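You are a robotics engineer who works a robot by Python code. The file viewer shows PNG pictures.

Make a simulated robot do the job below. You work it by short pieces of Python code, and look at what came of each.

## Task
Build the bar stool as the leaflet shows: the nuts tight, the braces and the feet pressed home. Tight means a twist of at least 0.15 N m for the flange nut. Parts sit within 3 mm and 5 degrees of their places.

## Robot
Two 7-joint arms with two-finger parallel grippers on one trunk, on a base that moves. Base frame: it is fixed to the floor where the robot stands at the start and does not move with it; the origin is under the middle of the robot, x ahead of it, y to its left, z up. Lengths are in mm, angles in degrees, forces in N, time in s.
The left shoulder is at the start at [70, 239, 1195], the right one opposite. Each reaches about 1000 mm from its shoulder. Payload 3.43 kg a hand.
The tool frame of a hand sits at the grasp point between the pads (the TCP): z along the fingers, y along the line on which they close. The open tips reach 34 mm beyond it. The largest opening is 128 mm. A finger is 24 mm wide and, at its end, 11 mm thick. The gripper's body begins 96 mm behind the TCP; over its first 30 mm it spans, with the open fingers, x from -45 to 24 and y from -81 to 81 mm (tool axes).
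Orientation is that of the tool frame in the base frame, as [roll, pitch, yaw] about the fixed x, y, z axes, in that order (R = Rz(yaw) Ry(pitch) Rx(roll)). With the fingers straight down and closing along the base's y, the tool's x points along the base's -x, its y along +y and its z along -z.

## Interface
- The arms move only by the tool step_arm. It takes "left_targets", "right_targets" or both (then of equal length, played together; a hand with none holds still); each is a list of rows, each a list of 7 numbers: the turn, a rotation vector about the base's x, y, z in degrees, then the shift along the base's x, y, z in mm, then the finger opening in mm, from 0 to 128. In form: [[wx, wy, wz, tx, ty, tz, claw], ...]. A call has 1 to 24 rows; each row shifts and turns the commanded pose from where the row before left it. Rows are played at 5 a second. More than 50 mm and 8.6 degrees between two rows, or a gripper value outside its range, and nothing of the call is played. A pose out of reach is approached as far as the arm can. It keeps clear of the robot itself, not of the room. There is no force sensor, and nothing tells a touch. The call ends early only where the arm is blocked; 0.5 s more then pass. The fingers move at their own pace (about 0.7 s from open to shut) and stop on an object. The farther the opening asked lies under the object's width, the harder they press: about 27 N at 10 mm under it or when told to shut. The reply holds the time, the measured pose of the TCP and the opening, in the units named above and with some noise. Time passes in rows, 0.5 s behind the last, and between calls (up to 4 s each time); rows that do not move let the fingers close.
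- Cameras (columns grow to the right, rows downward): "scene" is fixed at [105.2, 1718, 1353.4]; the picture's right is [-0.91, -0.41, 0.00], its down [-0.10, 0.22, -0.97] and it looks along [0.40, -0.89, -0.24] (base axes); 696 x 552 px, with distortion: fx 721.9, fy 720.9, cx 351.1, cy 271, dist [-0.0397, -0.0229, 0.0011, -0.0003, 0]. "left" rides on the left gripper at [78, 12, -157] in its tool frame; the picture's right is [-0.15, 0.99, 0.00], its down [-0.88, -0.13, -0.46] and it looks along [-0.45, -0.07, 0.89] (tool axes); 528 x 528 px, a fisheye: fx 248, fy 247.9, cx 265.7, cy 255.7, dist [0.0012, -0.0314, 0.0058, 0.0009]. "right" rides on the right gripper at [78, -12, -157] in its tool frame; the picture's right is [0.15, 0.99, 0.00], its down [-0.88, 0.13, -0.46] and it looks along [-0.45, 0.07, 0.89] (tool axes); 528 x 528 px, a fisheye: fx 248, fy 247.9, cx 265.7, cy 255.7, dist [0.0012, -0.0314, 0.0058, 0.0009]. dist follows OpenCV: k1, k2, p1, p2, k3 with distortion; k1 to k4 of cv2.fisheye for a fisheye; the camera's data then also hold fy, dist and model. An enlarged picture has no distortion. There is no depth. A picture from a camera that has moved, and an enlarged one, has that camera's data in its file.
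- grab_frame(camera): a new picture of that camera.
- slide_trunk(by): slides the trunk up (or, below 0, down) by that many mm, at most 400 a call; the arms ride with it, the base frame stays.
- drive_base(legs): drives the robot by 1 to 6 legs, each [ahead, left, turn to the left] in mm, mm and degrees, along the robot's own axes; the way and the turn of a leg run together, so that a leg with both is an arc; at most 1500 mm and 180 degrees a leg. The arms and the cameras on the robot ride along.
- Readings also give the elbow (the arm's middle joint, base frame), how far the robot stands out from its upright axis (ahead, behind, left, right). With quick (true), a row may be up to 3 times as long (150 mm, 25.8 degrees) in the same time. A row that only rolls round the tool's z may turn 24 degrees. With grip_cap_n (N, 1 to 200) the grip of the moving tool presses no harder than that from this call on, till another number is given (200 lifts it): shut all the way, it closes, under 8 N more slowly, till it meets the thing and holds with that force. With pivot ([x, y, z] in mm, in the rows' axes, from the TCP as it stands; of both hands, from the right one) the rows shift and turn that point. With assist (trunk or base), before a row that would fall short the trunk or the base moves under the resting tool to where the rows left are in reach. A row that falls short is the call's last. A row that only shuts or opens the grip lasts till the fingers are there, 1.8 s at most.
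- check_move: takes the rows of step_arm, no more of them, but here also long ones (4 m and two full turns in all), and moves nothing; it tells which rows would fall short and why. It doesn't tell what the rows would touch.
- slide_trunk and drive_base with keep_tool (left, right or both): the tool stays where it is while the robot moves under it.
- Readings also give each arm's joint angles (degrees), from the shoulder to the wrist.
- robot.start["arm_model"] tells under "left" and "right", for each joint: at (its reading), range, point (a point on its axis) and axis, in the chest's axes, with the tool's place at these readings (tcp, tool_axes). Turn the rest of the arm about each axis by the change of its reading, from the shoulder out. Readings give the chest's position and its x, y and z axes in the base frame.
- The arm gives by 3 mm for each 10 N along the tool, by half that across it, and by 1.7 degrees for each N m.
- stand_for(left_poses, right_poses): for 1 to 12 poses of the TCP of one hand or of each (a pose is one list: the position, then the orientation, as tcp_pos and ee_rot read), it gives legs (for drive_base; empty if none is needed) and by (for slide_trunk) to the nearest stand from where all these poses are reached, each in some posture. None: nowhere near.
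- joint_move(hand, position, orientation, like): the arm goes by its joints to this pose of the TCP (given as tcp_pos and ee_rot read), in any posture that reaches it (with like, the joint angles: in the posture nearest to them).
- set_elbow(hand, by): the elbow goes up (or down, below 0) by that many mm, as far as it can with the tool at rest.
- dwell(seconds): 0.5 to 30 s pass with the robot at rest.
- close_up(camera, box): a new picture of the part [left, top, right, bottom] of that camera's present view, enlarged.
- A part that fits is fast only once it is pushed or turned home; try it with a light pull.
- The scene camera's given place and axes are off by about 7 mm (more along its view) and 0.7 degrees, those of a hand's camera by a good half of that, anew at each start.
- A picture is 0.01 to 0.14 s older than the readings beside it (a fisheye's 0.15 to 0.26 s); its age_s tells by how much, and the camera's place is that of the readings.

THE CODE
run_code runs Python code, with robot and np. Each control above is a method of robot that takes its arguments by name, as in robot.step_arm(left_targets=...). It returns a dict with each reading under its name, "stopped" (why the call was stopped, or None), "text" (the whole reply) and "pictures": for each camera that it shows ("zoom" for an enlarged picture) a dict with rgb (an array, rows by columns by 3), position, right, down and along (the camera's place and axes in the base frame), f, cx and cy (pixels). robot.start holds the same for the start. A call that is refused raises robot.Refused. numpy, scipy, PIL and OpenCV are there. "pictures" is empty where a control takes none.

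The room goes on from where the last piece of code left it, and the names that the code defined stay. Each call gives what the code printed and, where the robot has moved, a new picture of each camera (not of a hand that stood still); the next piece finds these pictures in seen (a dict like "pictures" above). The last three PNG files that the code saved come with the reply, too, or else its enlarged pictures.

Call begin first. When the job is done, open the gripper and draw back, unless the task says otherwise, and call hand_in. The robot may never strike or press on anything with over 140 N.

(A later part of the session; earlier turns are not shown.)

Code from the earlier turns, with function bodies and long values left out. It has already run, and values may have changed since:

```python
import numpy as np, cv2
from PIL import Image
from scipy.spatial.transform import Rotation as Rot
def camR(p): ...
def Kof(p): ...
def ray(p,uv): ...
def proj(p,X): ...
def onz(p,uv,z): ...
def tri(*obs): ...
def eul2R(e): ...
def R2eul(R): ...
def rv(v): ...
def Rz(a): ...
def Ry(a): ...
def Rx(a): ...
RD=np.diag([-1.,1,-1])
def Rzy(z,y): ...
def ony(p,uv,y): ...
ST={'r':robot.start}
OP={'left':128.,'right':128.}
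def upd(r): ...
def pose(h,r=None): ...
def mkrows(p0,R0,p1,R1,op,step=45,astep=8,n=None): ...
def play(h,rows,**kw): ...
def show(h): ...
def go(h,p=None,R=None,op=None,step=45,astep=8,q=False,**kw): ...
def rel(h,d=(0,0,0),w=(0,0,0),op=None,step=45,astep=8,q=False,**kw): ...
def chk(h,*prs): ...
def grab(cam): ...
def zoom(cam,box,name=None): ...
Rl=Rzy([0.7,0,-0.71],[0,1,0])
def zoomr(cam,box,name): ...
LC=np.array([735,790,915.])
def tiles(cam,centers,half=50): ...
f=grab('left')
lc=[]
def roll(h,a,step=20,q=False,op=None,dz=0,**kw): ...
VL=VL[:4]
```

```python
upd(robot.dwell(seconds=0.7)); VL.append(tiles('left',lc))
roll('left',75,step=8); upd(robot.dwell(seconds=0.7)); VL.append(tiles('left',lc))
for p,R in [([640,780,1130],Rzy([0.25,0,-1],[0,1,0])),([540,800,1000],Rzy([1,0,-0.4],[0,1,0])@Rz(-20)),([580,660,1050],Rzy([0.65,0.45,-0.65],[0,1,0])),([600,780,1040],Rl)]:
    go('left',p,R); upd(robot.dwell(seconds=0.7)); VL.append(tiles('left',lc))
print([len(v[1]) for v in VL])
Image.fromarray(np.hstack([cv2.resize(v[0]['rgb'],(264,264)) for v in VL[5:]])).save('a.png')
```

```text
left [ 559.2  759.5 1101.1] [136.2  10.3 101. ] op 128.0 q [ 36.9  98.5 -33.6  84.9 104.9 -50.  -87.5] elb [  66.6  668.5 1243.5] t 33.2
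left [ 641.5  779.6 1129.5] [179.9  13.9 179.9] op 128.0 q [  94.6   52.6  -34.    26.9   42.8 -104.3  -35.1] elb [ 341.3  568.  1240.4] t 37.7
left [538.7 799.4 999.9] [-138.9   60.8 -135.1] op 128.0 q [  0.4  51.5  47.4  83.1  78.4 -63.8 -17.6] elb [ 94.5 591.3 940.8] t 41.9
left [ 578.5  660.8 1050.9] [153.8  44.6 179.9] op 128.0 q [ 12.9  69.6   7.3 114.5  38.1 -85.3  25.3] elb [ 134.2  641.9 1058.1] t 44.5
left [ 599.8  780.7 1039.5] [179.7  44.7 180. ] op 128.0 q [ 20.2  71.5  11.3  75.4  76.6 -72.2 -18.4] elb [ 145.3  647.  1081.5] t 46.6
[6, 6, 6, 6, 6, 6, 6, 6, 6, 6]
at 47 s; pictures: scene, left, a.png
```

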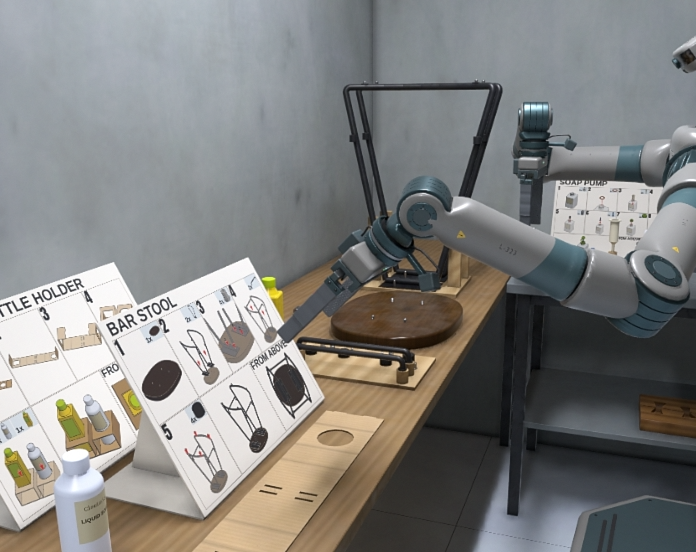

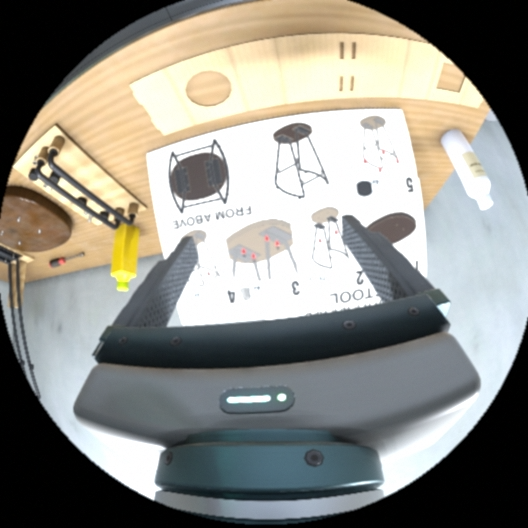

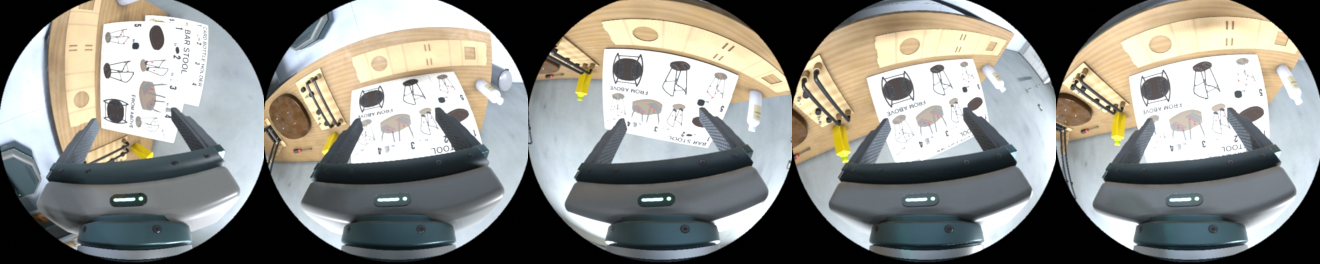

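```python
from scipy.optimize import least_squares
def planeaxes(n):
    n=np.array(n,float);n/=np.linalg.norm(n); e1=np.cross([0,0,1.],n); 
    if np.linalg.norm(e1)<0.1: e1=np.array([0,1.,0])
    e1-=n*(e1@n); e1/=np.linalg.norm(e1); e2=np.cross(e1,n); return n,e1,e2
def feats(view,C,n,res=0.4,W=1300,H=900):
    n,e1,e2=planeaxes(n); sift=cv2.SIFT_create(contrastThreshold=0.03)
    uu,vv=np.meshgrid((np.arange(W)-W/2)*res,(np.arange(H)-H/2)*res)
    X=C+uu[...,None]*e1+vv[...,None]*e2
    pts=[];des=[];rays=[]
    for p in view[1]:
        uv=proj(p,X.reshape(-1,3)).reshape(H,W,2).astype(np.float32)
        g=cv2.cvtColor(p['rgb'],cv2.COLOR_RGB2GRAY); im=cv2.remap(g,uv[...,0],uv[...,1],cv2.INTER_LINEAR,borderMode=cv2.BORDER_REPLICATE)
        m=((uv[...,0]>15)&(uv[...,0]<g.shape[1]-15)&(uv[...,1]>15)&(uv[...,1]<g.shape[0]-15)).astype(np.uint8)
        k,d=sift.detectAndCompute(im,m)
        for kk,dd in zip(k,d if d is not None else []):
            if kk.size>14: continue
            Xp=C+(kk.pt[0]-W/2)*res*e1+(kk.pt[1]-H/2)*res*e2
            c=camR(p)@(Xp-p['position']); pts.append(np.array(kk.pt)*res);des.append(dd);rays.append(c/np.linalg.norm(c))
    return np.array(pts),np.array(des),np.array(rays)
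def tracks(F,ref=0,gate=30):
    T={}
    p0,d0,r0=F[ref]
    # unique ref
    keep=[]
    for i in range(len(p0)):
        if all(np.linalg.norm(p0[i]-p0[j])>1 for j in keep): keep.append(i)
    for v,(p,d,r) in enumerate(F):
        if v==ref: continue
        M=[]
        for i in keep:
            idx=np.where(np.linalg.norm(p-p0[i],axis=1)<gate)[0]
            if len(idx)==0: continue
            dist=np.linalg.norm(d[idx]-d0[i],axis=1); j=np.argmin(dist)
            if dist[j]<220: M.append((i,idx[j]))
        M=np.array(M)
        if len(M)<10: print(v,'few'); continue
        Hh,inl=cv2.findHomography(p0[M[:,0]],p[M[:,1]],cv2.RANSAC,0.5)
        print(v,len(M),inl.sum(),end=' | ')
        for (i,j),ok in zip(M,inl.ravel()):
            if ok: T.setdefault(i,{ref:r0[i]})[v]=r[j]
    return [t for t in T.values() if len(t)>=4]
FL=[feats(v,LC,[-0.82,0,0.57]) for v in VL]
TL=tracks(FL,0); print(len(TL))
def solve_he(V,T,free=False):
    Rs=[camR(v[0]) for v in V]; ps=[np.array(v[0]['position']) for v in V]
    vi=np.array([v for t in T for v in t]); ti=np.array([k for k,t in enumerate(T) for v in t]); rc=np.array([t[v] for t in T for v in t])
    def res(x,ret=False):
        dR=rv(x[:3]); Rw=np.array([R.T@dR for R in Rs]); ow=np.array([p+R.T@x[3:6] for p,R in zip(ps,Rs)])
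        if free:
            e=x[6:].reshape(-1,6); Rw=np.array([rv(a[:3])@R for a,R in zip(e,Rw)]); ow=ow+e[:,3:]
        d=np.einsum('nij,nj->ni',Rw[vi],rc); o=ow[vi]
        M=np.eye(3)-d[:,:,None]*d[:,None,:]
        A=np.zeros((len(T),3,3));b=np.zeros((len(T),3)); np.add.at(A,ti,M); np.add.at(b,ti,np.einsum('nij,nj->ni',M,o))
        X=np.linalg.solve(A,b[...,None])[...,0]; r=np.einsum('nij,nj->ni',M,X[ti]-o)
        if ret: return X,r
        r=r.ravel()
        if free: r=np.r_[r,(e*[6,6,6,1.5,1.5,1.5]).ravel()]
        return r
    x0=np.zeros(6+(6*len(V) if free else 0))
    s=least_squares(res,x0,loss='soft_l1',f_scale=0.5)
    X,r=res(s.x,True); print('rms0',np.sqrt((res(x0,True)[1]**2).sum(1).mean()),'rms',np.sqrt((r**2).sum(1).mean()),'x',s.x[:6])
    print('per view',np.array([np.sqrt((r[vi==v]**2).sum(1).mean()) for v in range(len(V))]))
    if free: print(s.x[6:].reshape(-1,6))
    return s.x,X
xl,XL=solve_he(VL,TL); xl2,XL2=solve_he(VL,TL,True)
```

```text
1 842 652 | 2 938 692 | 3 826 659 | 4 1323 784 | 5 975 710 | 6 892 644 | 7 855 647 | 8 935 690 | 9 1041 610 | 844
rms0 4.23353357953302 rms 1.2507474253729183 x [ 0.46  0.32 -1.32 -2.86 -0.15 -4.54]
per view [2.72 0.81 0.64 0.5  1.03 0.5  1.   0.76 1.37 0.64]
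rms0 4.23353357953302 rms 0.10787930920254915 x [ 0.58 -0.29 -0.01 -1.04 -1.03  3.46]
per view [0.1  0.1  0.11 0.11 0.1  0.12 0.1  0.11 0.11 0.13]
[[-0.24  0.31 -0.16 -0.6  -0.25  0.32]
 [-0.07 -0.   -0.01  0.34  0.55 -0.06]
 [-0.03  0.03  0.03  1.41 -0.35 -0.69]
 [-0.01 -0.03  0.   -0.32 -0.05 -0.49]
 [ 0.13  0.01 -0.03 -0.09  0.12  0.1 ]
 [ 0.01  0.03 -0.02  0.06  0.6   0.15]
 [ 0.16 -0.08  0.18  0.21  0.02  0.17]
 [ 0.06 -0.04 -0.03  0.14 -1.06 -0.31]
 [ 0.01 -0.13  0.01 -0.08  1.42  0.41]
 [ 0.03  0.01 -0.01 -0.33 -0.32 -0.01]]
at 47 s; pictures: none, as the robot has not moved
```

```python
V2=VL[1:]; T2=[{v-1:r for v,r in t.items() if v>0} for t in TL]; T2=[t for t in T2 if len(t)>=3]
xl,XL=solve_he(V2,T2); xl2,XL2=solve_he(V2,T2,True)
for v in VL: print(v[0]['position'],v[1][0]['position'],v[1][-1]['position'], v[0]['along']*100, v[1][-1]['along']*100)
```

```text
rms0 4.025550360948466 rms 0.7140297125381659 x [ 0.4   0.28 -1.   -3.09 -0.37 -5.2 ]
per view [0.5  0.71 0.71 0.52 0.35 0.86 0.77 0.95 0.87]
rms0 4.025550360948466 rms 0.10877633862210818 x [ 0.57 -0.27 -0.02 -1.   -0.72  1.94]
per view [0.1  0.11 0.1  0.11 0.12 0.1  0.11 0.11 0.12]
[[-0.09 -0.01 -0.02  0.22  0.41  0.03]
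 [-0.04  0.01  0.02  1.3  -0.37 -0.54]
 [-0.01 -0.02  0.01 -0.45 -0.06 -0.44]
 [ 0.1   0.03 -0.06 -0.19  0.    0.24]
 [-0.    0.07 -0.02 -0.03  0.49  0.25]
 [ 0.12 -0.06  0.16  0.17  0.03  0.21]
 [ 0.05 -0.02 -0.04  0.1  -1.19 -0.28]
 [-0.   -0.11  0.01 -0.12  1.06  0.35]
 [ 0.01  0.04 -0.03 -0.23 -0.42 -0.08]]
[ 395.9  771.9 1160.2] [ 395.9  771.9 1160.2] [ 395.9  771.9 1160.2] [ 94.44  -6.55 -32.23] [ 94.44  -6.55 -32.23]
[ 416.2  696.4 1174.9] [ 416.2  696.4 1174.9] [ 416.2  696.4 1174.9] [ 82.69  35.61 -43.53] [ 82.69  35.61 -43.53]
[ 472.1  686.8 1233.6] [ 472.1  686.8 1233.6] [ 472.1  686.8 1233.6] [ 50.71  42.16 -75.18] [ 50.71  42.16 -75.18]
[ 499.5  805.4 1259. ] [ 499.5  805.4 1259. ] [ 499.5  805.4 1259. ] [ 35.09 -25.15 -90.19] [ 35.09 -25.15 -90.19]
[ 396.4  769.5 1157.4] [ 396.4  769.5 1157.4] [ 396.4  769.5 1157.4] [ 94.65  -6.57 -31.58] [ 94.65  -6.57 -31.58]
[ 444.3  835.5 1207. ] [ 444.3  835.5 1207. ] [ 444.3  835.5 1207. ] [ 66.48 -44.69 -59.86] [ 66.48 -44.69 -59.86]
[ 528.3  790.6 1262.7] [ 528.3  790.6 1262.7] [ 528.3  790.6 1262.7] [ 65.06  -6.97 -75.63] [ 65.06  -6.97 -75.63]
[366.  785.1 985.6] [366.  785.1 985.6] [366.  785.1 985.6] [99.19  9.23  8.73] [99.19  9.23  8.73]
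[ 422.7  600.2 1099.8] [ 422.7  600.2 1099.8] [ 422.7  600.2 1099.8] [ 90.32  32.98 -27.49] [ 90.32  32.98 -27.49]
[ 434.7  791.8 1097.7] [ 434.7  791.8 1097.7] [ 434.7  791.8 1097.7] [ 94.65  -6.24 -31.64] [ 94.65  -6.24 -31.64]
at 47 s; pictures: none, as the robot has not moved
```

```python
Z=[];
for i in range(8):
    r=upd(robot.dwell(seconds=0.5)); p=zoom('left',[160,130,240,220]); Z.append(p)
    print(np.array(r['left_tcp_pos']),np.array(r['left_ee_rot']),p['position'],Rot.from_matrix(camR(p).T@camR(Z[0])).as_rotvec(degrees=True), cv2.phaseCorrelate(Z[0]['rgb'][...,1].astype(float),p['rgb'][...,1].astype(float))[0], p['f'],p['cx'],p['cy'])
```

```text
[ 600.1  781.  1039.1] [ 179.6   44.7 -179.9] [ 434.8  791.8 1097.6] [0. 0. 0.] (0.0, 0.0) 1159.3 617.3 696.7
[ 600.1  781.  1039. ] [ 179.6   44.7 -179.9] [ 434.8  791.8 1097.6] [-0. -0.  0.] (0.05043427943496681, -0.04036972611919509) 1159.3 617.3 696.7
[ 600.1  781.  1039.1] [ 179.6   44.7 -179.9] [ 434.8  791.8 1097.6] [-0. -0.  0.] (-0.09028126739349318, -0.09414967649820483) 1159.3 617.3 696.7
[ 600.1  781.  1039.1] [ 179.6   44.7 -179.9] [ 434.8  791.8 1097.6] [-0. -0.  0.] (-0.15158979832227715, -0.08543934241674833) 1159.3 617.3 696.7
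[ 600.1  781.  1039.1] [ 179.6   44.7 -179.9] [ 434.8  791.8 1097.6] [ 0. -0.  0.] (-0.17429825789901088, -0.07155316009522039) 1159.3 617.3 696.7
[ 600.1  781.  1039.1] [ 179.6   44.7 -179.9] [ 434.8  791.8 1097.6] [0. 0. 0.] (-0.14459431942708534, -0.05649204112262396) 1159.3 617.3 696.7
[ 600.1  781.  1039.1] [ 179.6   44.7 -179.9] [ 434.8  791.8 1097.6] [0. 0. 0.] (-0.06689449277274662, -0.06306207557406651) 1159.3 617.3 696.7
[ 600.1  781.  1039.1] [ 179.6   44.7 -179.9] [ 434.8  791.8 1097.6] [-0. -0.  0.] (-0.02328604693161651, -0.09843186767159295) 1159.3 617.3 696.7
at 51 s; pictures: scene, 146_zoom.png, 148_zoom.png, 150_zoom.png
```

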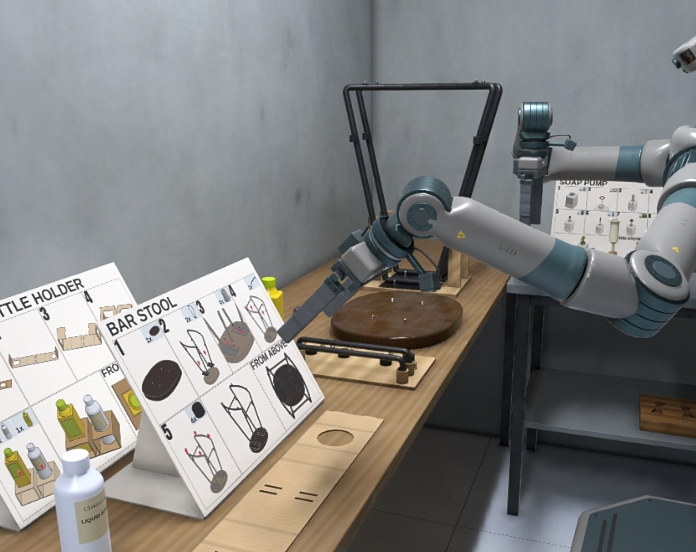

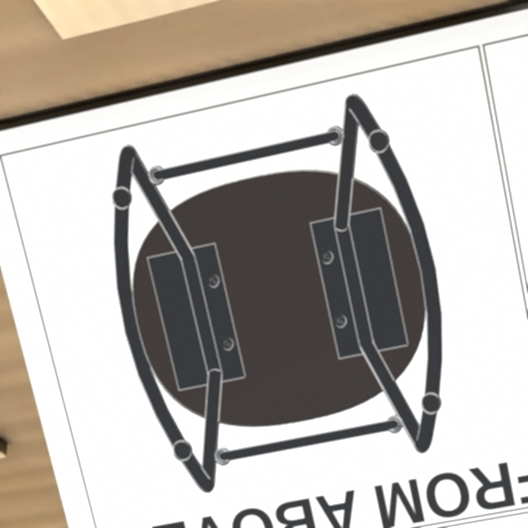

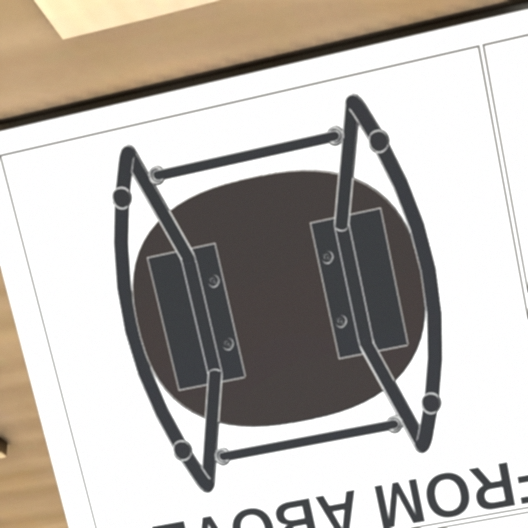

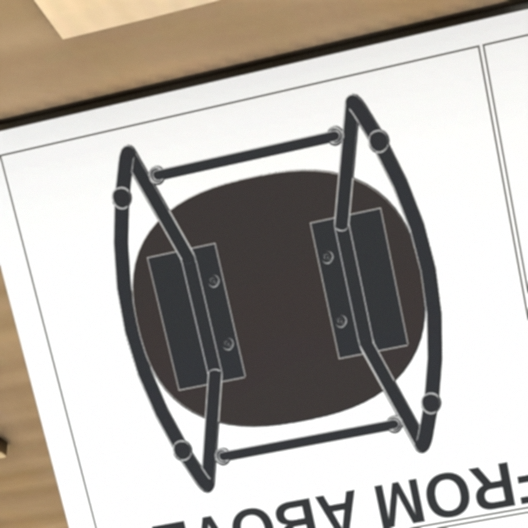

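```python
go('left',[560,760,1100],Rl)
FT={}
def tool2w(h,x):
    p,R=pose(h); return p+np.array(x,float)@R.T
ims=[]
for op in [120,60,20]:
    rel('left',op=op,q=True); upd(robot.dwell(seconds=0.7)); f=grab('left'); o=ST['r']['left_opening']; row=[]
    for s in [-1,1]:
        uv=proj(f,tool2w('left',[0,s*o/2,28])); z=zoom('left',[uv[0]-30,uv[1]-30,uv[0]+30,uv[1]+30]); FT[op,s]=(z,pose('left'),o)
        im=z['rgb'].copy()
        for x in [-12,12]:
            for zz in [34]:
                q=proj(z,tool2w('left',[x,s*o/2,zz])); cv2.drawMarker(im,tuple(int(round(a)) for a in q),(255,0,0),cv2.MARKER_CROSS,9,1); print(op,o,s,x,q)
        row.append(im)
    Image.fromarray(np.hstack(row)).save('f%d.png'%op)
```

```text
left [ 558.9  761.3 1099.1] [-179.5   44.5 -179.7] op 128.0 q [ 10.4  74.5  25.8  84.1  78.2 -79.5 -12.6] elb [ 115.7  654.7 1098.4] t 52.5
120 120.1 -1 -12 [321.82 339.72]
120 120.1 -1 12 [260.26 135.36]
120 120.1 1 -12 [231.23 361.06]
120 120.1 1 12 [228.44 146.62]
60 60.0 -1 -12 [302.21 346.59]
60 60.0 -1 12 [254.4  138.71]
60 60.0 1 -12 [256.73 356.29]
60 60.0 1 12 [238.41 140.17]
20 19.8 -1 -12 [288.29 345.66]
20 19.8 -1 12 [250.27 134.93]
20 19.8 1 -12 [275.36 345.27]
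20 19.8 1 12 [247.06 131.85]
at 57 s; pictures: scene, left, f120.png, f60.png, f20.png
```

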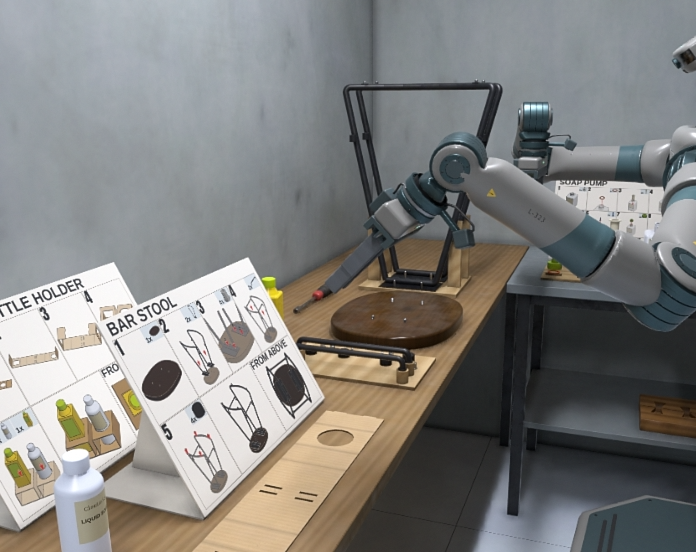

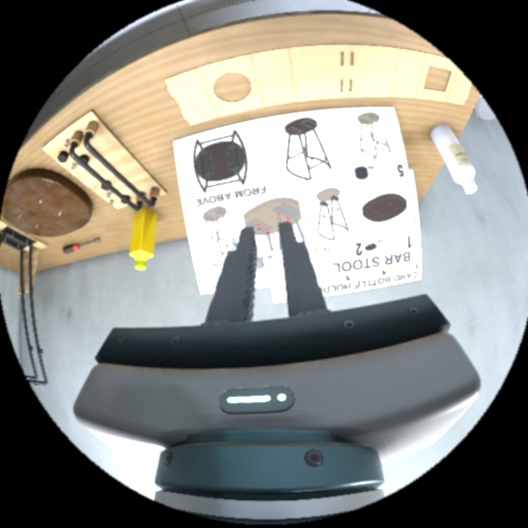

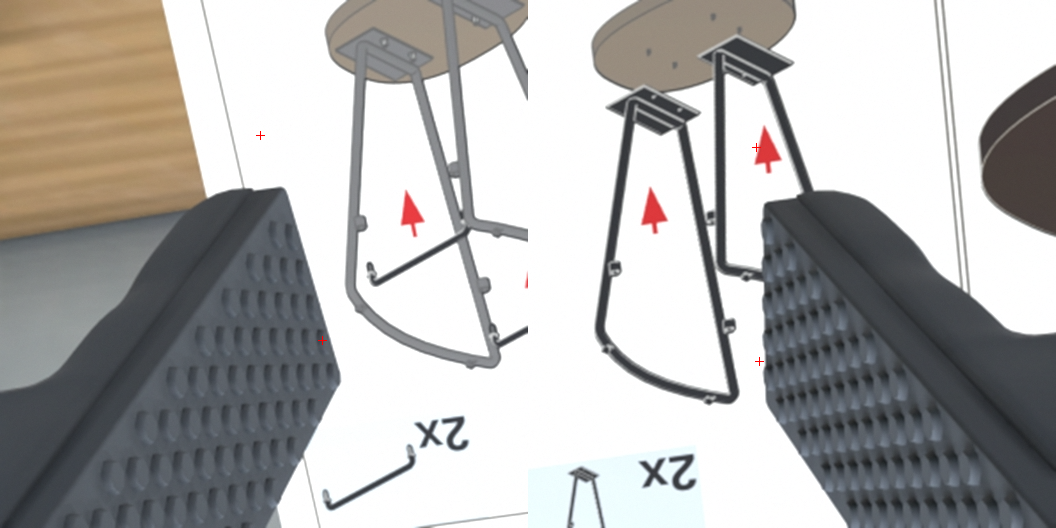

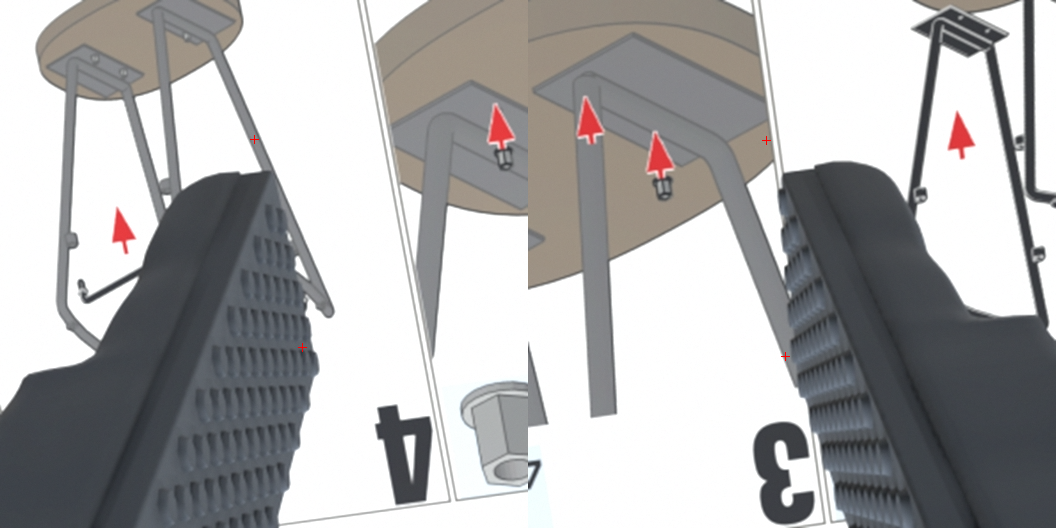

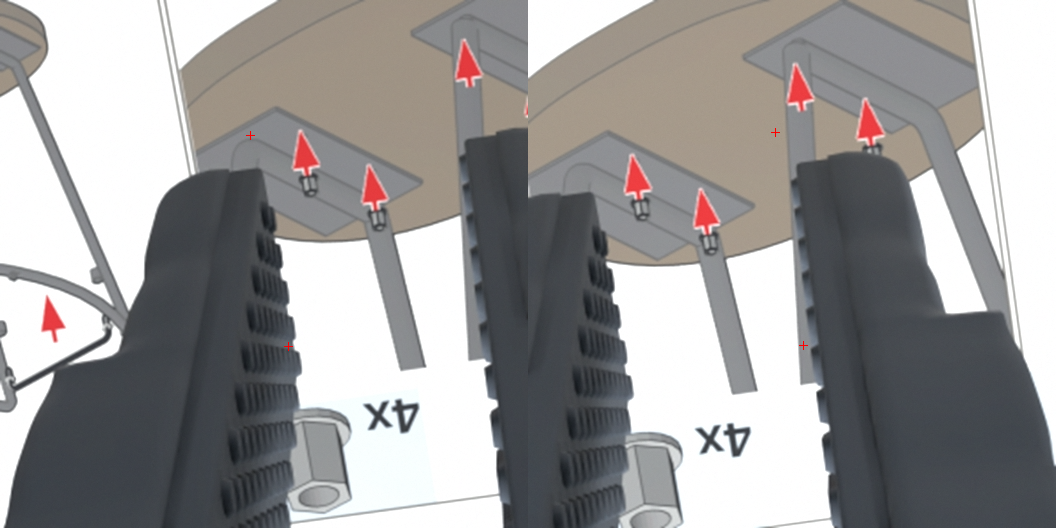

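```python
obs={(120,-1):(283,188),(120,1):(236,203),(60,-1):(270,171),(60,1):(255,173),(20,-1):(261,169),(20,1):(270,163)}
for k,uv in obs.items():
    z,(p,R),o=FT[k]; c=R.T@(z['position']-p); d=R.T@ray(z,uv)
    print(k,c,c+d*(34-c[2])/d[2],z['f'])
for k,uv in {(120,-1):(340,381),(120,1):(239,401)}.items():
    z,(p,R),o=FT[k]; c=R.T@(z['position']-p); d=R.T@ray(z,uv)
    print(k,c,c+d*(34-c[2])/d[2])
print(R.T@camR(z).T*100)
```

```text
(120, -1) [  75.08   10.58 -158.02] [  5.95 -59.33  34.  ] 1965.7
(120, 1) [  75.08   10.58 -158.02] [ 5.83 60.75 34.  ] 1908.0
(60, -1) [  77.14   10.9  -156.64] [  8.31 -29.16  34.  ] 1969.7
(60, 1) [  77.14   10.9  -156.64] [ 8.31 31.38 34.  ] 1969.7
(20, -1) [  76.92   10.62 -156.73] [ 8.22 -9.44 34.  ] 1969.7
(20, 1) [  76.92   10.62 -156.73] [ 8.37 11.8  34.  ] 1969.7
(120, -1) [  75.08   10.58 -158.02] [-17.25 -59.42  34.  ]
(120, 1) [  75.08   10.58 -158.02] [-16.88  60.84  34.  ]
[[-14.63 -88.05 -45.1 ]
 [ 98.92 -13.03  -6.64]
 [ -0.03 -45.58  89.01]]
at 57 s; pictures: none, as the robot has not moved
```

```python
for k in [(120,1),(60,1),(20,1)]:
    z,(p,R),o=FT[k]; print(p,R2eul(R),z['position'],z['along']*100)
for i in range(5):
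    r=rel('left',op=[60,60,120,120,120][i],q=True); z=grab('left'); p,R=pose('left'); print('row  ',p,R2eul(R),z['position'],z['along']*100,R.T@(z['position']-p), r['pictures'].keys())
    r=upd(robot.dwell(seconds=0.5)); z=grab('left'); p,R=pose('left'); print('dwell',p,R2eul(R),z['position'],z['along']*100,R.T@(z['position']-p))
r=robot.grab_frame(camera='left'); print(r['text'])
```

```text
[ 558.4  761.2 1099.2] [-179.5   44.4 -179.7] [ 394.2  772.3 1159.5] [ 94.49  -6.92 -32.  ]
[ 558.1  761.1 1101. ] [-179.5   44.6 -179.7] [ 393.2  772.5 1158.3] [ 94.63  -6.91 -31.59]
[ 558.2  760.7 1100.4] [-179.4   44.6 -179.7] [ 393.4  772.1 1157.9] [ 94.59  -6.95 -31.69]
row   [ 557.9  761.1 1100.7] [-179.3   44.5 -179.6] [ 393.2  774.  1159.7] [ 94.51  -7.19 -31.89] [  76.05   12.12 -157.62] dict_keys([])
dwell [ 557.9  761.2 1100.8] [-179.3   44.5 -179.6] [ 393.2  774.1 1159.9] [ 94.51  -7.16 -31.89] [  75.98   12.12 -157.69]
row   [ 557.9  761.2 1100.9] [-179.3   44.5 -179.6] [ 393.2  774.1 1159.9] [ 94.51  -7.16 -31.89] [  76.05   12.12 -157.62] dict_keys([])
dwell [ 557.9  761.2 1100.8] [-179.3   44.5 -179.6] [ 393.2  774.1 1159.9] [ 94.51  -7.16 -31.89] [  75.98   12.12 -157.69]
row   [ 558.3  760.9 1100.5] [-179.5   44.8 -179.6] [ 393.7  772.6 1156.9] [ 94.75  -6.98 -31.23] [  76.99   11.49 -156.05] dict_keys([])
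dwell [ 558.2  761.1 1100.4] [-179.5   44.8 -179.6] [ 393.6  772.9 1156.8] [ 94.74  -7.03 -31.25] [  76.99   11.59 -156.05]
row   [ 558.1  761.2 1100.7] [-179.5   44.8 -179.6] [ 393.4  773.  1157.1] [ 94.74  -7.03 -31.24] [  77.06   11.59 -156.12] dict_keys([])
dwell [ 558.1  761.3 1100.8] [-179.5   44.8 -179.6] [ 393.5  773.  1157.2] [ 94.74  -7.01 -31.24] [  76.99   11.49 -156.05]
row   [ 558.1  761.3 1100.8] [-179.5   44.8 -179.6] [ 393.5  773.  1157.2] [ 94.74  -7.01 -31.24] [  76.99   11.49 -156.05] dict_keys([])
dwell [ 558.1  761.3 1100.8] [-179.5   44.8 -179.6] [ 393.5  773.  1157.2] [ 94.74  -7.01 -31.24] [  76.99   11.49 -156.05]
taken
at 62 s; pictures: scene, left
```

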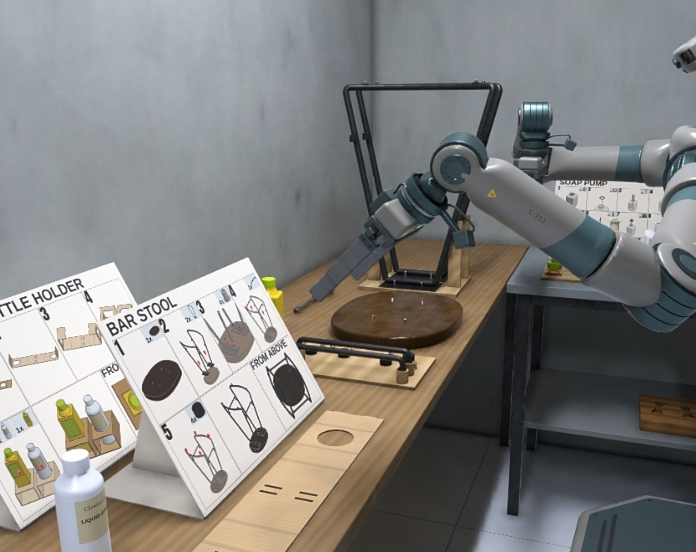

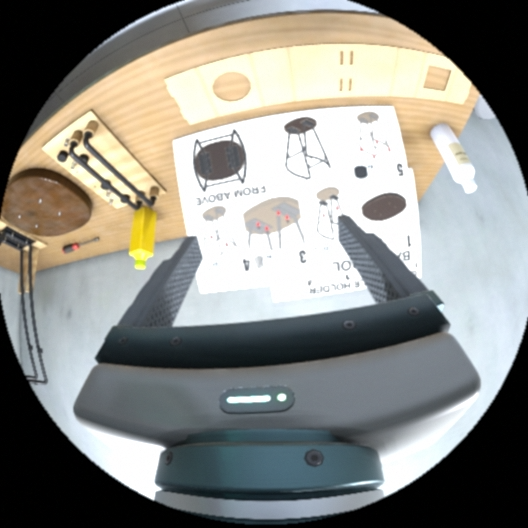

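```python
Z=[];D=[]
for i in range(12):
    r=rel('left',op=[110,120][i%2],q=True); z=zoom('left',[180,120,260,200]); Z.append(z); p,R=pose('left')
    if i==0: R00=R
    sh=cv2.phaseCorrelate(Z[0]['rgb'][...,1].astype(float),z['rgb'][...,1].astype(float))[0]
    D.append(np.r_[p,Rot.from_matrix(R@R00.T).as_rotvec(degrees=True),z['position'],Rot.from_matrix(camR(z).T@camR(Z[0])).as_rotvec(degrees=True),sh])
    print(D[-1],r['left_joint angles'])
D=np.array(D); print(D.std(0)); print(np.corrcoef(D.T)[:6,6:12])
```

```text
[ 558.2  760.9 1100.2    0.     0.     0.   393.6  772.7 1156.8    0.     0.     0.     0.     0. ] [10.1, 74.1, 26.5, 84.3, 78.0, -79.6, -12.6]
[ 557.9   761.3  1100.5    -0.07    0.1    -0.07  393.4   772.4  1158.1    -0.07    0.09   -0.03    1.07    1.18] [10.1, 74.2, 26.5, 84.2, 78.1, -79.7, -12.7]
[ 558.    760.8  1100.9    -0.21    0.2     0.09  393.6   772.   1158.6    -0.13    0.17   -0.02    1.89    0.93] [10.2, 74.3, 26.3, 84.2, 78.2, -79.7, -12.6]
[ 557.7   761.6  1101.3     0.28    0.6     0.08  394.1   771.4  1158.8     0.38    0.44    0.12   -1.18    8.03] [10.4, 74.6, 25.6, 84.2, 78.1, -79.6, -12.5]
[ 557.4   761.7  1101.2     0.43    0.     -0.08  393.9   771.1  1157.4     0.46    0.07    0.03   -6.1     0.75] [10.1, 74.2, 26.4, 84.5, 77.8, -79.5, -12.6]
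[ 557.5   761.2  1101.5     0.43    0.      0.02  394.1   770.7  1157.8     0.4     0.15    0.04   -3.52    1.35] [10.1, 74.3, 26.3, 84.5, 77.8, -79.6, -12.5]
[ 557.2   761.7  1101.1     0.28    0.2    -0.02  393.2   772.3  1157.5     0.29    0.26    0.04   -3.24    2.11] [10.1, 74.3, 26.3, 84.4, 77.9, -79.6, -12.6]
[ 557.3   761.2  1101.3     0.21    0.3     0.01  393.4   771.9  1157.9     0.22    0.34    0.05   -1.18    4.04] [10.2, 74.3, 26.1, 84.4, 78.0, -79.6, -12.5]
[ 556.    759.9  1101.9     0.14    0.3     0.04  393.5   772.7  1159.6     0.27    0.5     0.1    -0.93    3.65] [10.3, 74.4, 26.1, 84.2, 78.1, -79.7, -12.5]
[ 556.1   759.6  1101.4     0.07    0.4    -0.03  393.6   772.3  1159.3     0.21    0.56    0.11    0.12    4.81] [10.3, 74.4, 26.0, 84.3, 78.1, -79.7, -12.5]
[ 558.4   760.8  1099.3     0.14    0.2    -0.06  393.9   772.2  1157.6     0.18    0.23    0.03   -3.25    0.83] [10.3, 74.3, 26.1, 84.3, 78.0, -79.5, -12.6]
[ 558.2   761.3  1099.7     0.07    0.2     0.07  395.4   772.2  1158.6     0.18    0.28    0.02   -1.42    2.87] [10.3, 74.4, 26.0, 84.1, 78.1, -79.6, -12.6]
[0.74 0.64 0.75 0.18 0.17 0.06 0.55 0.6  0.79 0.18 0.17 0.05 2.14 2.19]
[[ 0.38 -0.11 -0.6  -0.37 -0.7  -0.67]
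 [ 0.19 -0.48 -0.6   0.23 -0.55 -0.34]
 [-0.43 -0.31  0.41  0.42  0.42  0.53]
 [ 0.1  -0.68 -0.23  0.96  0.08  0.48]
 [ 0.01  0.11  0.68  0.16  0.85  0.74]
 [ 0.38 -0.05  0.46 -0.1   0.31  0.2 ]]
at 70 s; pictures: scene, 210_zoom.png, 212_zoom.png, 214_zoom.png
```

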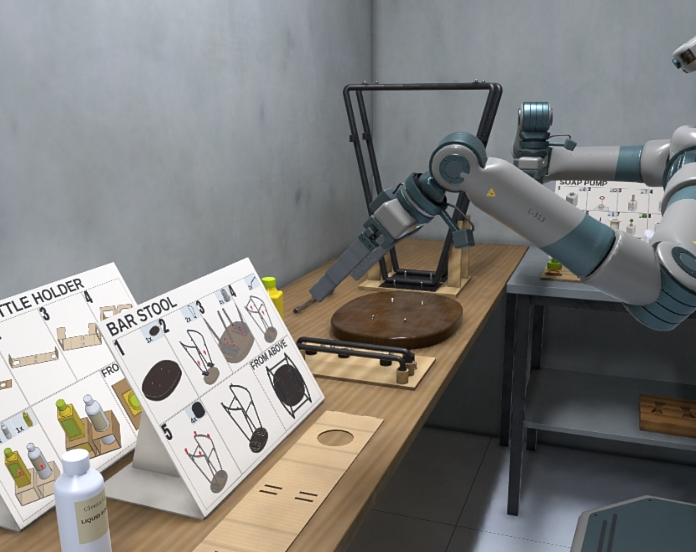

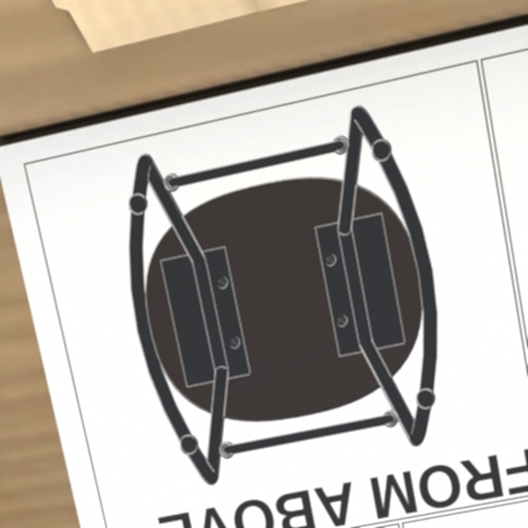

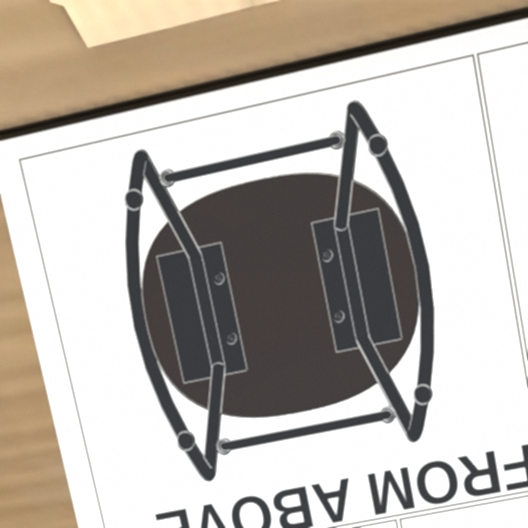

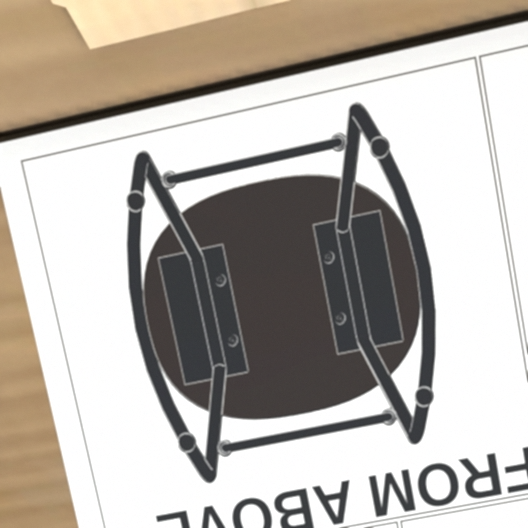

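```python
MOUNT={'left':(np.array([78,11.7,-157.]),np.array([[-14.63,-88.05,-45.1],[98.92,-13.03,-6.64],[0,-45.58,89.01]])/100),
       'right':(np.array([78,-11.7,-157.]),np.array([[14.63,-88.05,-45.1],[98.92,13.03,6.64],[0,-45.58,89.01]])/100)}
# nominal mount from averaged readings
M=np.array([ (eul2R(R2eul(rv(d[3:6])@R00)).T@(d[6:9]-d[:3])) for d in D]); print(M.mean(0),M.std(0))
fo=[]
for k,uv in obs.items(): z,_,o=FT[k]; fo.append((camR(z)@ray(z,uv),k[1],o,1))
for k,uv in {(120,-1):(340,381),(120,1):(239,401)}.items(): z,_,o=FT[k]; fo.append((camR(z)@ray(z,uv),k[1],o,-1))
def solve_he2(h,V,T,fo,st=0.7,sr=0.07):
    Rs=[camR(v[0]) for v in V]; ps=[np.array(v[0]['position']) for v in V]
    vi=np.array([v for t in T for v in t]); ti=np.array([k for k,t in enumerate(T) for v in t]); rc=np.array([t[v] for t in T for v in t])
    c0,Rm=MOUNT[h]
    def res(x,ret=False):
        dR=rv(x[:3]); Rw=np.array([R.T@dR for R in Rs]); ow=np.array([p+R.T@x[3:6] for p,R in zip(ps,Rs)])
        e=x[8:].reshape(-1,6); Rw=np.array([rv(a[:3])@R for a,R in zip(e,Rw)]); ow=ow+e[:,3:]
        d=np.einsum('nij,nj->ni',Rw[vi],rc); o=ow[vi]
        M=np.eye(3)-d[:,:,None]*d[:,None,:]
        A=np.zeros((len(T),3,3));b=np.zeros((len(T),3)); np.add.at(A,ti,M); np.add.at(b,ti,np.einsum('nij,nj->ni',M,o))
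        X=np.linalg.solve(A,b[...,None])[...,0]; r=np.einsum('nij,nj->ni',M,X[ti]-o)/np.linalg.norm(X[ti]-o,axis=1)[:,None]*350
        c=c0+Rm@x[3:6]; rf=[]
        for dc,s,op,side in fo:
            dd=Rm@dR@dc; P=np.array([side*x[6],s*(op/2+x[7]),34])-c; rf+=list(P-dd*(P@dd))
        if ret: return X,r,np.array(rf)
        r=r.ravel()/0.25; r=r/np.sqrt(np.sqrt(1+r**2))
        return np.r_[r,(e/[sr,sr,sr,st,st,st]).ravel(),np.array(rf)/0.25,(x[6]-11.7)/0.5,(x[7]-0.7)/0.5]
    x0=np.zeros(8+6*len(V)); x0[6]=12
    s=least_squares(res,x0); X,r,rf=res(s.x,True)
    print('rms',np.sqrt((r**2).sum(1).mean()),'x',s.x[:8],'sd',np.sqrt(np.diag(np.linalg.inv(s.jac.T@s.jac)))[:8]); print(s.x[8:].reshape(-1,6)); print(rf)
    return s.x,X
xl,XL=solve_he2('left',V2,T2[::4],fo)
_=solve_he2('left',V2,T2[::4],[])
```

```text
[  76.31   10.65 -155.76] [0.78 0.96 0.72]
rms 0.08876332896555823 x [ 0.58 -0.23 -0.1  -1.35  0.71 -4.67 11.6   0.89] sd [0.03 0.04 0.07 0.17 0.17 0.76 0.11 0.17]
[[-0.08  0.   -0.02 -0.01  0.37  0.28]
 [-0.04  0.01  0.01  0.78 -0.41 -0.5 ]
 [-0.02 -0.   -0.   -0.85 -0.51 -0.21]
 [ 0.09  0.02 -0.07 -0.37  0.    0.63]
 [-0.02  0.06 -0.03 -0.28  0.12  0.59]
 [ 0.07 -0.03  0.12  0.19  0.66  0.21]
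 [ 0.05 -0.02 -0.01  0.28 -0.66 -0.61]
 [-0.02 -0.06 -0.   -0.06  0.66  0.48]
 [ 0.    0.02 -0.02  0.32 -0.23 -0.88]]
[ 0.01  0.01  0.03  0.06  0.07 -0.05 -0.01  0.03  0.01 -0.   -0.04 -0.03  0.07 -0.07  0.01 -0.06 -0.17 -0.04  0.21 -0.02  0.11 -0.18  0.03 -0.15]
rms 0.08875058295130228 x [ 0.58 -0.2  -0.15 -1.27  0.26 -2.64 11.7   0.7 ] sd [0.03 0.05 0.09 0.33 0.9  3.15 0.5  0.5 ]
[[-0.08 -0.   -0.02  0.09  0.34  0.28]
 [-0.04  0.01  0.01  0.93 -0.33 -0.46]
 [-0.01 -0.01 -0.   -0.8  -0.27 -0.28]
 [ 0.09  0.02 -0.07 -0.37  0.    0.52]
 [-0.02  0.06 -0.03 -0.31  0.27  0.44]
 [ 0.05 -0.03  0.11  0.22  0.65  0.25]
 [ 0.07 -0.02 -0.01  0.16 -0.96 -0.59]
 [-0.02 -0.05 -0.   -0.    0.66  0.55]
 [ 0.01  0.02 -0.03  0.08 -0.36 -0.71]]
[]
at 70 s; pictures: none, as the robot has not moved
```

```python
lib3=r'''
def fixcam(cam,p):
    p=dict(p)
    if cam not in CAL: return p
    x=CAL[cam]; R=camR(p); pos=np.array(p['position'],float); p['raw']=(pos.copy(),R.copy())
    if cam in MOUNT:
        tp,tR=pose(cam); c0,Rm=MOUNT[cam]; Rt=R.T@Rm.T
        alt=tp+Rt@c0; p['dis']=pos-alt
        if np.linalg.norm(pos-alt)<6: pos=(pos+alt)/2
        p['tool']=(pos-Rt@c0,Rt)
    Rw=R.T@rv(x[:3]); p['position']=pos+R.T@x[3:6]; p['right'],p['down'],p['along']=Rw.T
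    return p
def grab(cam):
    return fixcam(cam,robot.grab_frame(camera=cam)['pictures'][cam])
def zoom(cam,box,name=None):
    p=fixcam(cam,robot.close_up(camera=cam,box=[int(round(b)) for b in box])['pictures']['zoom'])
    if name: Image.fromarray(p['rgb']).save(name)
    return p
def zat(cam,X,half=30,name=None,f=None):
    f=f or grab(cam); uv=proj(f,X); H,W=f['rgb'].shape[:2]
    u=np.clip(uv[0],half,W-half); v=np.clip(uv[1],half,H-half)
    return zoom(cam,[u-half,v-half,u+half,v+half],name)
def mark(p,Xs,col=(255,0,0),im=None,gain=1,sz=11):
    if im is None:
        im=p['rgb'].copy()
        if gain!=1: im=(255*(im/255.)**(1/gain)).astype(np.uint8)
    for q in np.array(proj(p,Xs)).reshape(-1,2):
        if np.abs(q).max()<5000: cv2.drawMarker(im,(int(round(q[0])),int(round(q[1]))),col,cv2.MARKER_CROSS,sz,1)
    return im
def line(p,Xs,im,col=(0,255,0)):
    q=np.array(proj(p,Xs)).reshape(-1,2)
    cv2.polylines(im,[np.round(np.clip(q,-5000,5000)*16).astype(np.int32)],False,col,1,cv2.LINE_AA,4); return im
def circ(c,r,n=(0,0,1)):
    n,e1,e2=planeaxes(n); t=np.linspace(0,2*np.pi,40)[:,None]; return np.array(c)+r*(np.cos(t)*e1+np.sin(t)*e2)
def bright(im,g=1.8): return (255*(im/255.)**(1/g)).astype(np.uint8)
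def save(name,*ims):
    ims=[i['rgb'] if isinstance(i,dict) else i for i in ims]; H=max(i.shape[0] for i in ims)
    Image.fromarray(np.hstack([np.pad(i,((0,H-i.shape[0]),(0,0),(0,0))) for i in ims])).save(name)
def wait(s=0.5): return upd(robot.dwell(seconds=s))
'''
open('lib3.py','w').write(lib3); exec(lib3)
u,s_,vt=np.linalg.svd(MOUNT['left'][1]); MOUNT['left']=(MOUNT['left'][0],u@vt)
u,s_,vt=np.linalg.svd(MOUNT['right'][1]); MOUNT['right']=(MOUNT['right'][0],u@vt)
CAL={'left':xl[:6].copy()}
go('left',[520,480,1100],RD,op=128)
chk('left',([730,170,980],RD))
go('left',[600,250,1050],RD)
go('left',[730,170,980],RD); wait()
f=grab('left'); print(f['dis'])
```

```text
left [ 521.9  478.  1102.2] [179.9   0.3 180. ] op 128.1 q [  82.2   68.6  -56.8  104.8   93.6 -115.6   36. ] elb [ 252.   628.7 1192. ] t 72.2
every row is in reach
left [ 599.5  248.  1047.1] [-179.8   -0.3  180. ] op 128.1 q [  89.8   44.3  -77.9  103.5   92.8 -101.6   59.5] elb [ 400.9  515.  1218.7] t 74.0
left [728.4 172.7 981.8] [-179.9   -0.3  179.9] op 128.1 q [ 85.9  25.4 -80.4  72.7  84.3 -96.3  46.6] elb [ 471.7  395.9 1186. ] t 75.4
[ 1.35 -0.27  0.83]
at 76 s; pictures: scene, left
```

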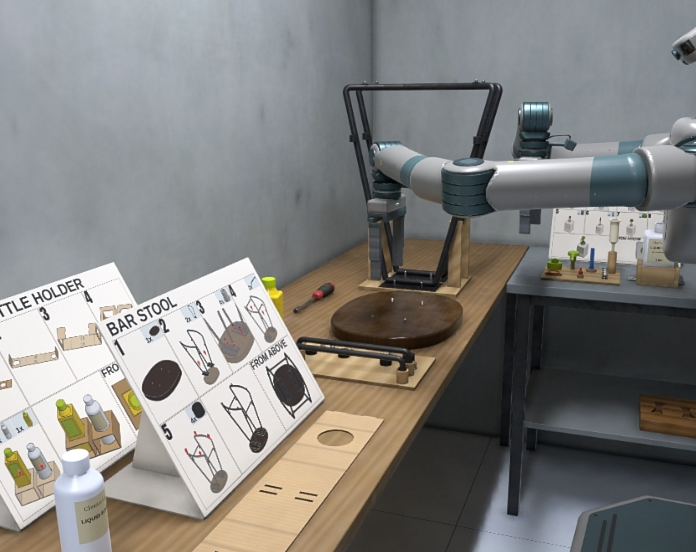

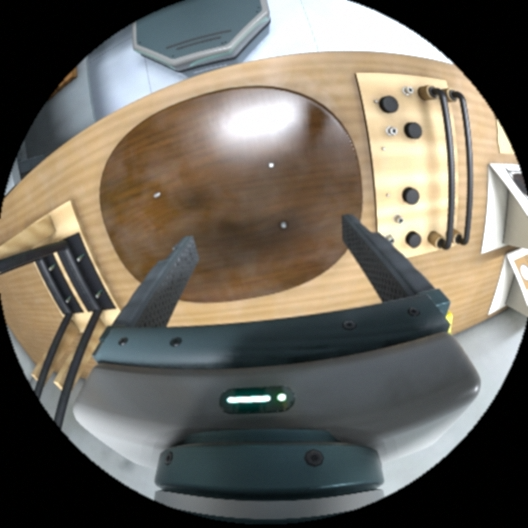

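```python
rel('left',op=10); wait()
f=grab('left')
studs0=[onz(f,uv,835) for uv in [(271,165),(284,226),(157,195)]]; studs0.append(studs0[1]+studs0[2]-studs0[0]); print(np.array(studs0))
sA=[zat('left',X,25,f=f) for X in studs0]
go('left',[640,120,1000],Rzy([0.5,-0.1,-0.85],[0,1,0]),op=128); wait()
f=grab('left'); sB=[zat('left',X,25,f=f) for X in studs0]
save('a.png',*[p['rgb'][132:396,132:396] for p in sA]); save('b.png',*[p['rgb'][132:396,132:396] for p in sB])
```

```text
left [728.  172.1 980.9] [-180.     0.   179.8] op 9.5 q [ 85.9  25.3 -80.5  72.8  84.  -96.2  46.7] elb [ 471.7  395.9 1186. ] t 77.4
[[679.32 183.66 835.  ]
 [761.04 189.2  835.  ]
 [689.17  27.82 835.  ]
 [770.89  33.36 835.  ]]
left [ 640.9  120.7 1000. ] [-173.7   30.5 -179.6] op 127.4 q [ 81.5  36.5 -80.1 117.9  57.1 -85.8  78.4] elb [ 429.3  467.1 1164. ] t 79.4
at 80 s; pictures: scene, left, a.png, b.png
```

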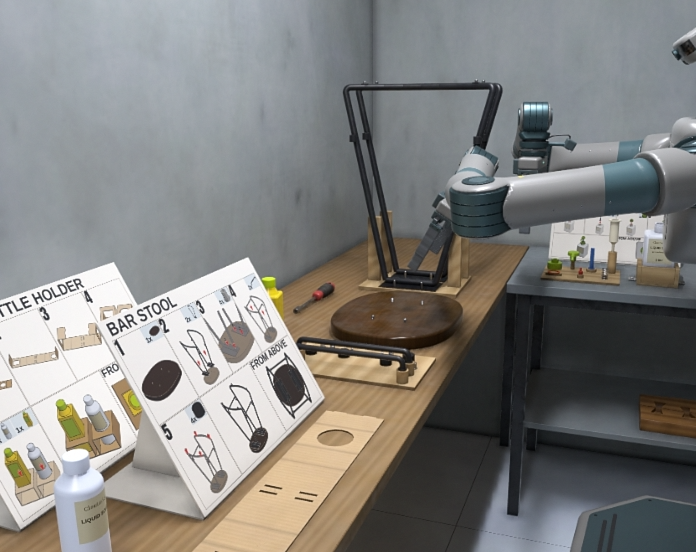

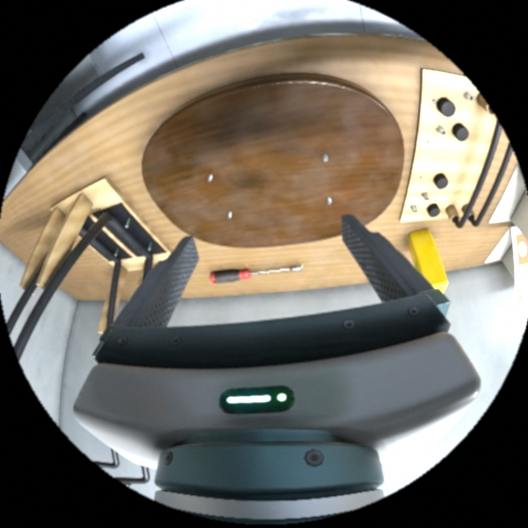

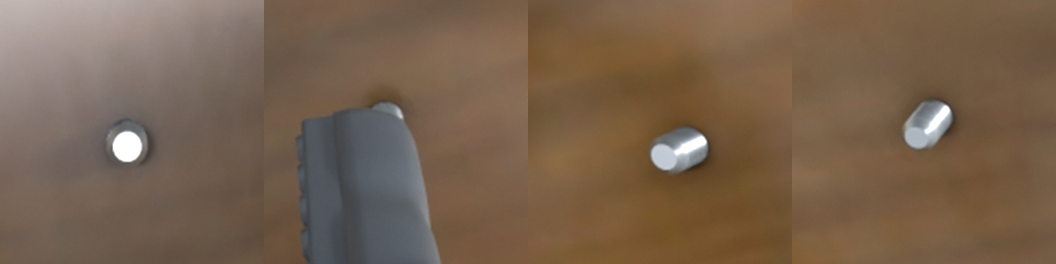

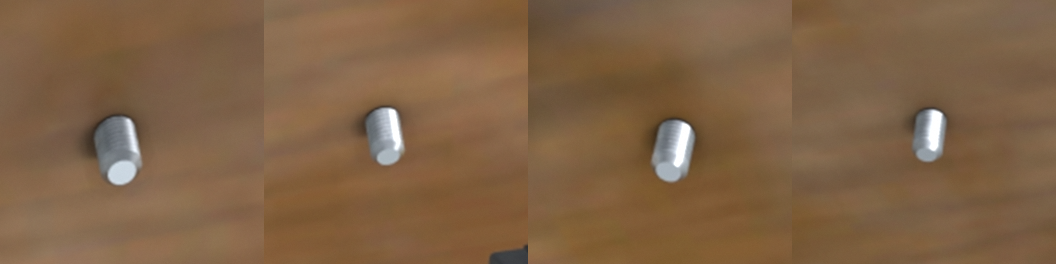

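```python
def m2(uv,i): return (uv[0]-264*i+132,uv[1]+132)
a=[(127,146),None,(664,157),(917,138)]; b=[(121,172),(387,157),(669,171),(928,154)]
STUD=[None]*4
for i in [0,2,3]:
    X,e=tri((sA[i],m2(a[i],i)),(sB[i],m2(b[i],i))); STUD[i]=X; print(X,e)
zt=np.mean([STUD[i][2] for i in (0,2,3)])
STUD[1]=onz(sB[1],m2(b[1],1),zt); print(STUD[1])
print('dia',42/sA[0]['f']*np.linalg.norm(STUD[0]-sA[0]['position']))
im=mark(sB[0],[STUD[0]-[0,0,h] for h in (0,5,10,15)])
dB=zoom('left',[200,225,310,315]); fB=zoom('left',[60,170,190,300])
save('a.png',im,dB); save('b.png',bright(fB['rgb']))
```

```text
[678.92 183.31 841.29] [0.15 0.15]
[688.92  27.89 841.29] [0.26 0.26]
[768.76  33.19 841.35] [0.36 0.36]
[758.97 188.63 841.31]
dia 6.46844411028061
at 80 s; pictures: a.png, b.png
```

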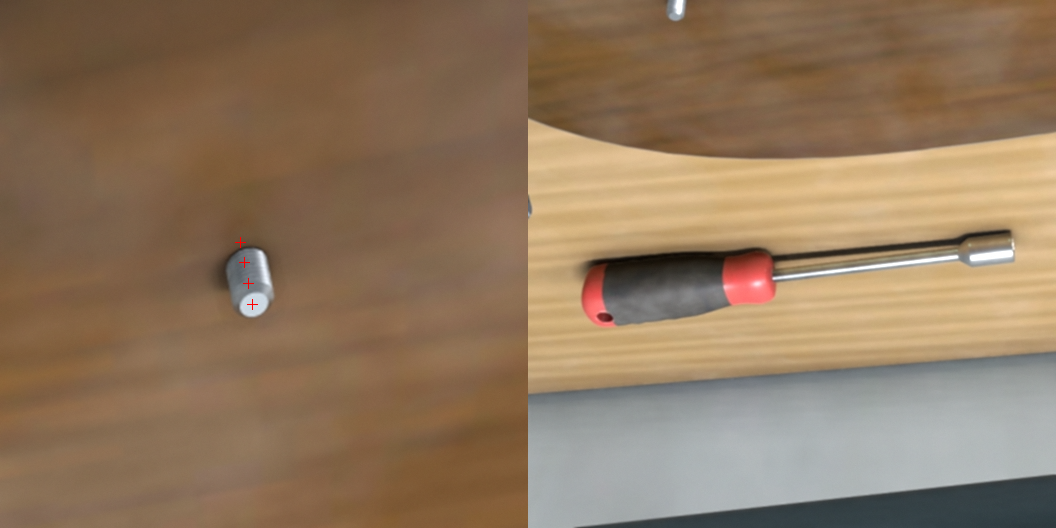

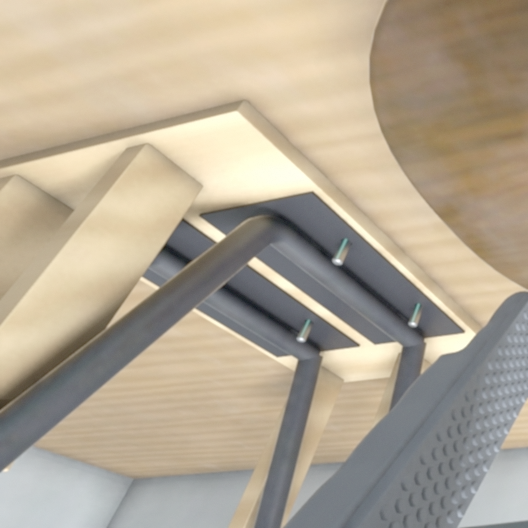

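```python
Ra=Rzy([0.45,-0.7,-0.55],[0.8,0.55,0])
chk('left',([740,20,1000],Ra))
go('left',[740,20,1000],Ra); wait()
fa=grab('left')
```

```text
every row is in reach
left [ 740.3   18.6 1000.2] [-178.7   56.7  124.5] op 127.4 q [ 76.6  35.1 -81.7  95.8  75.  -34.9   5.5] elb [ 430.9  457.4 1130.3] t 82.1
at 83 s; pictures: scene, left
```

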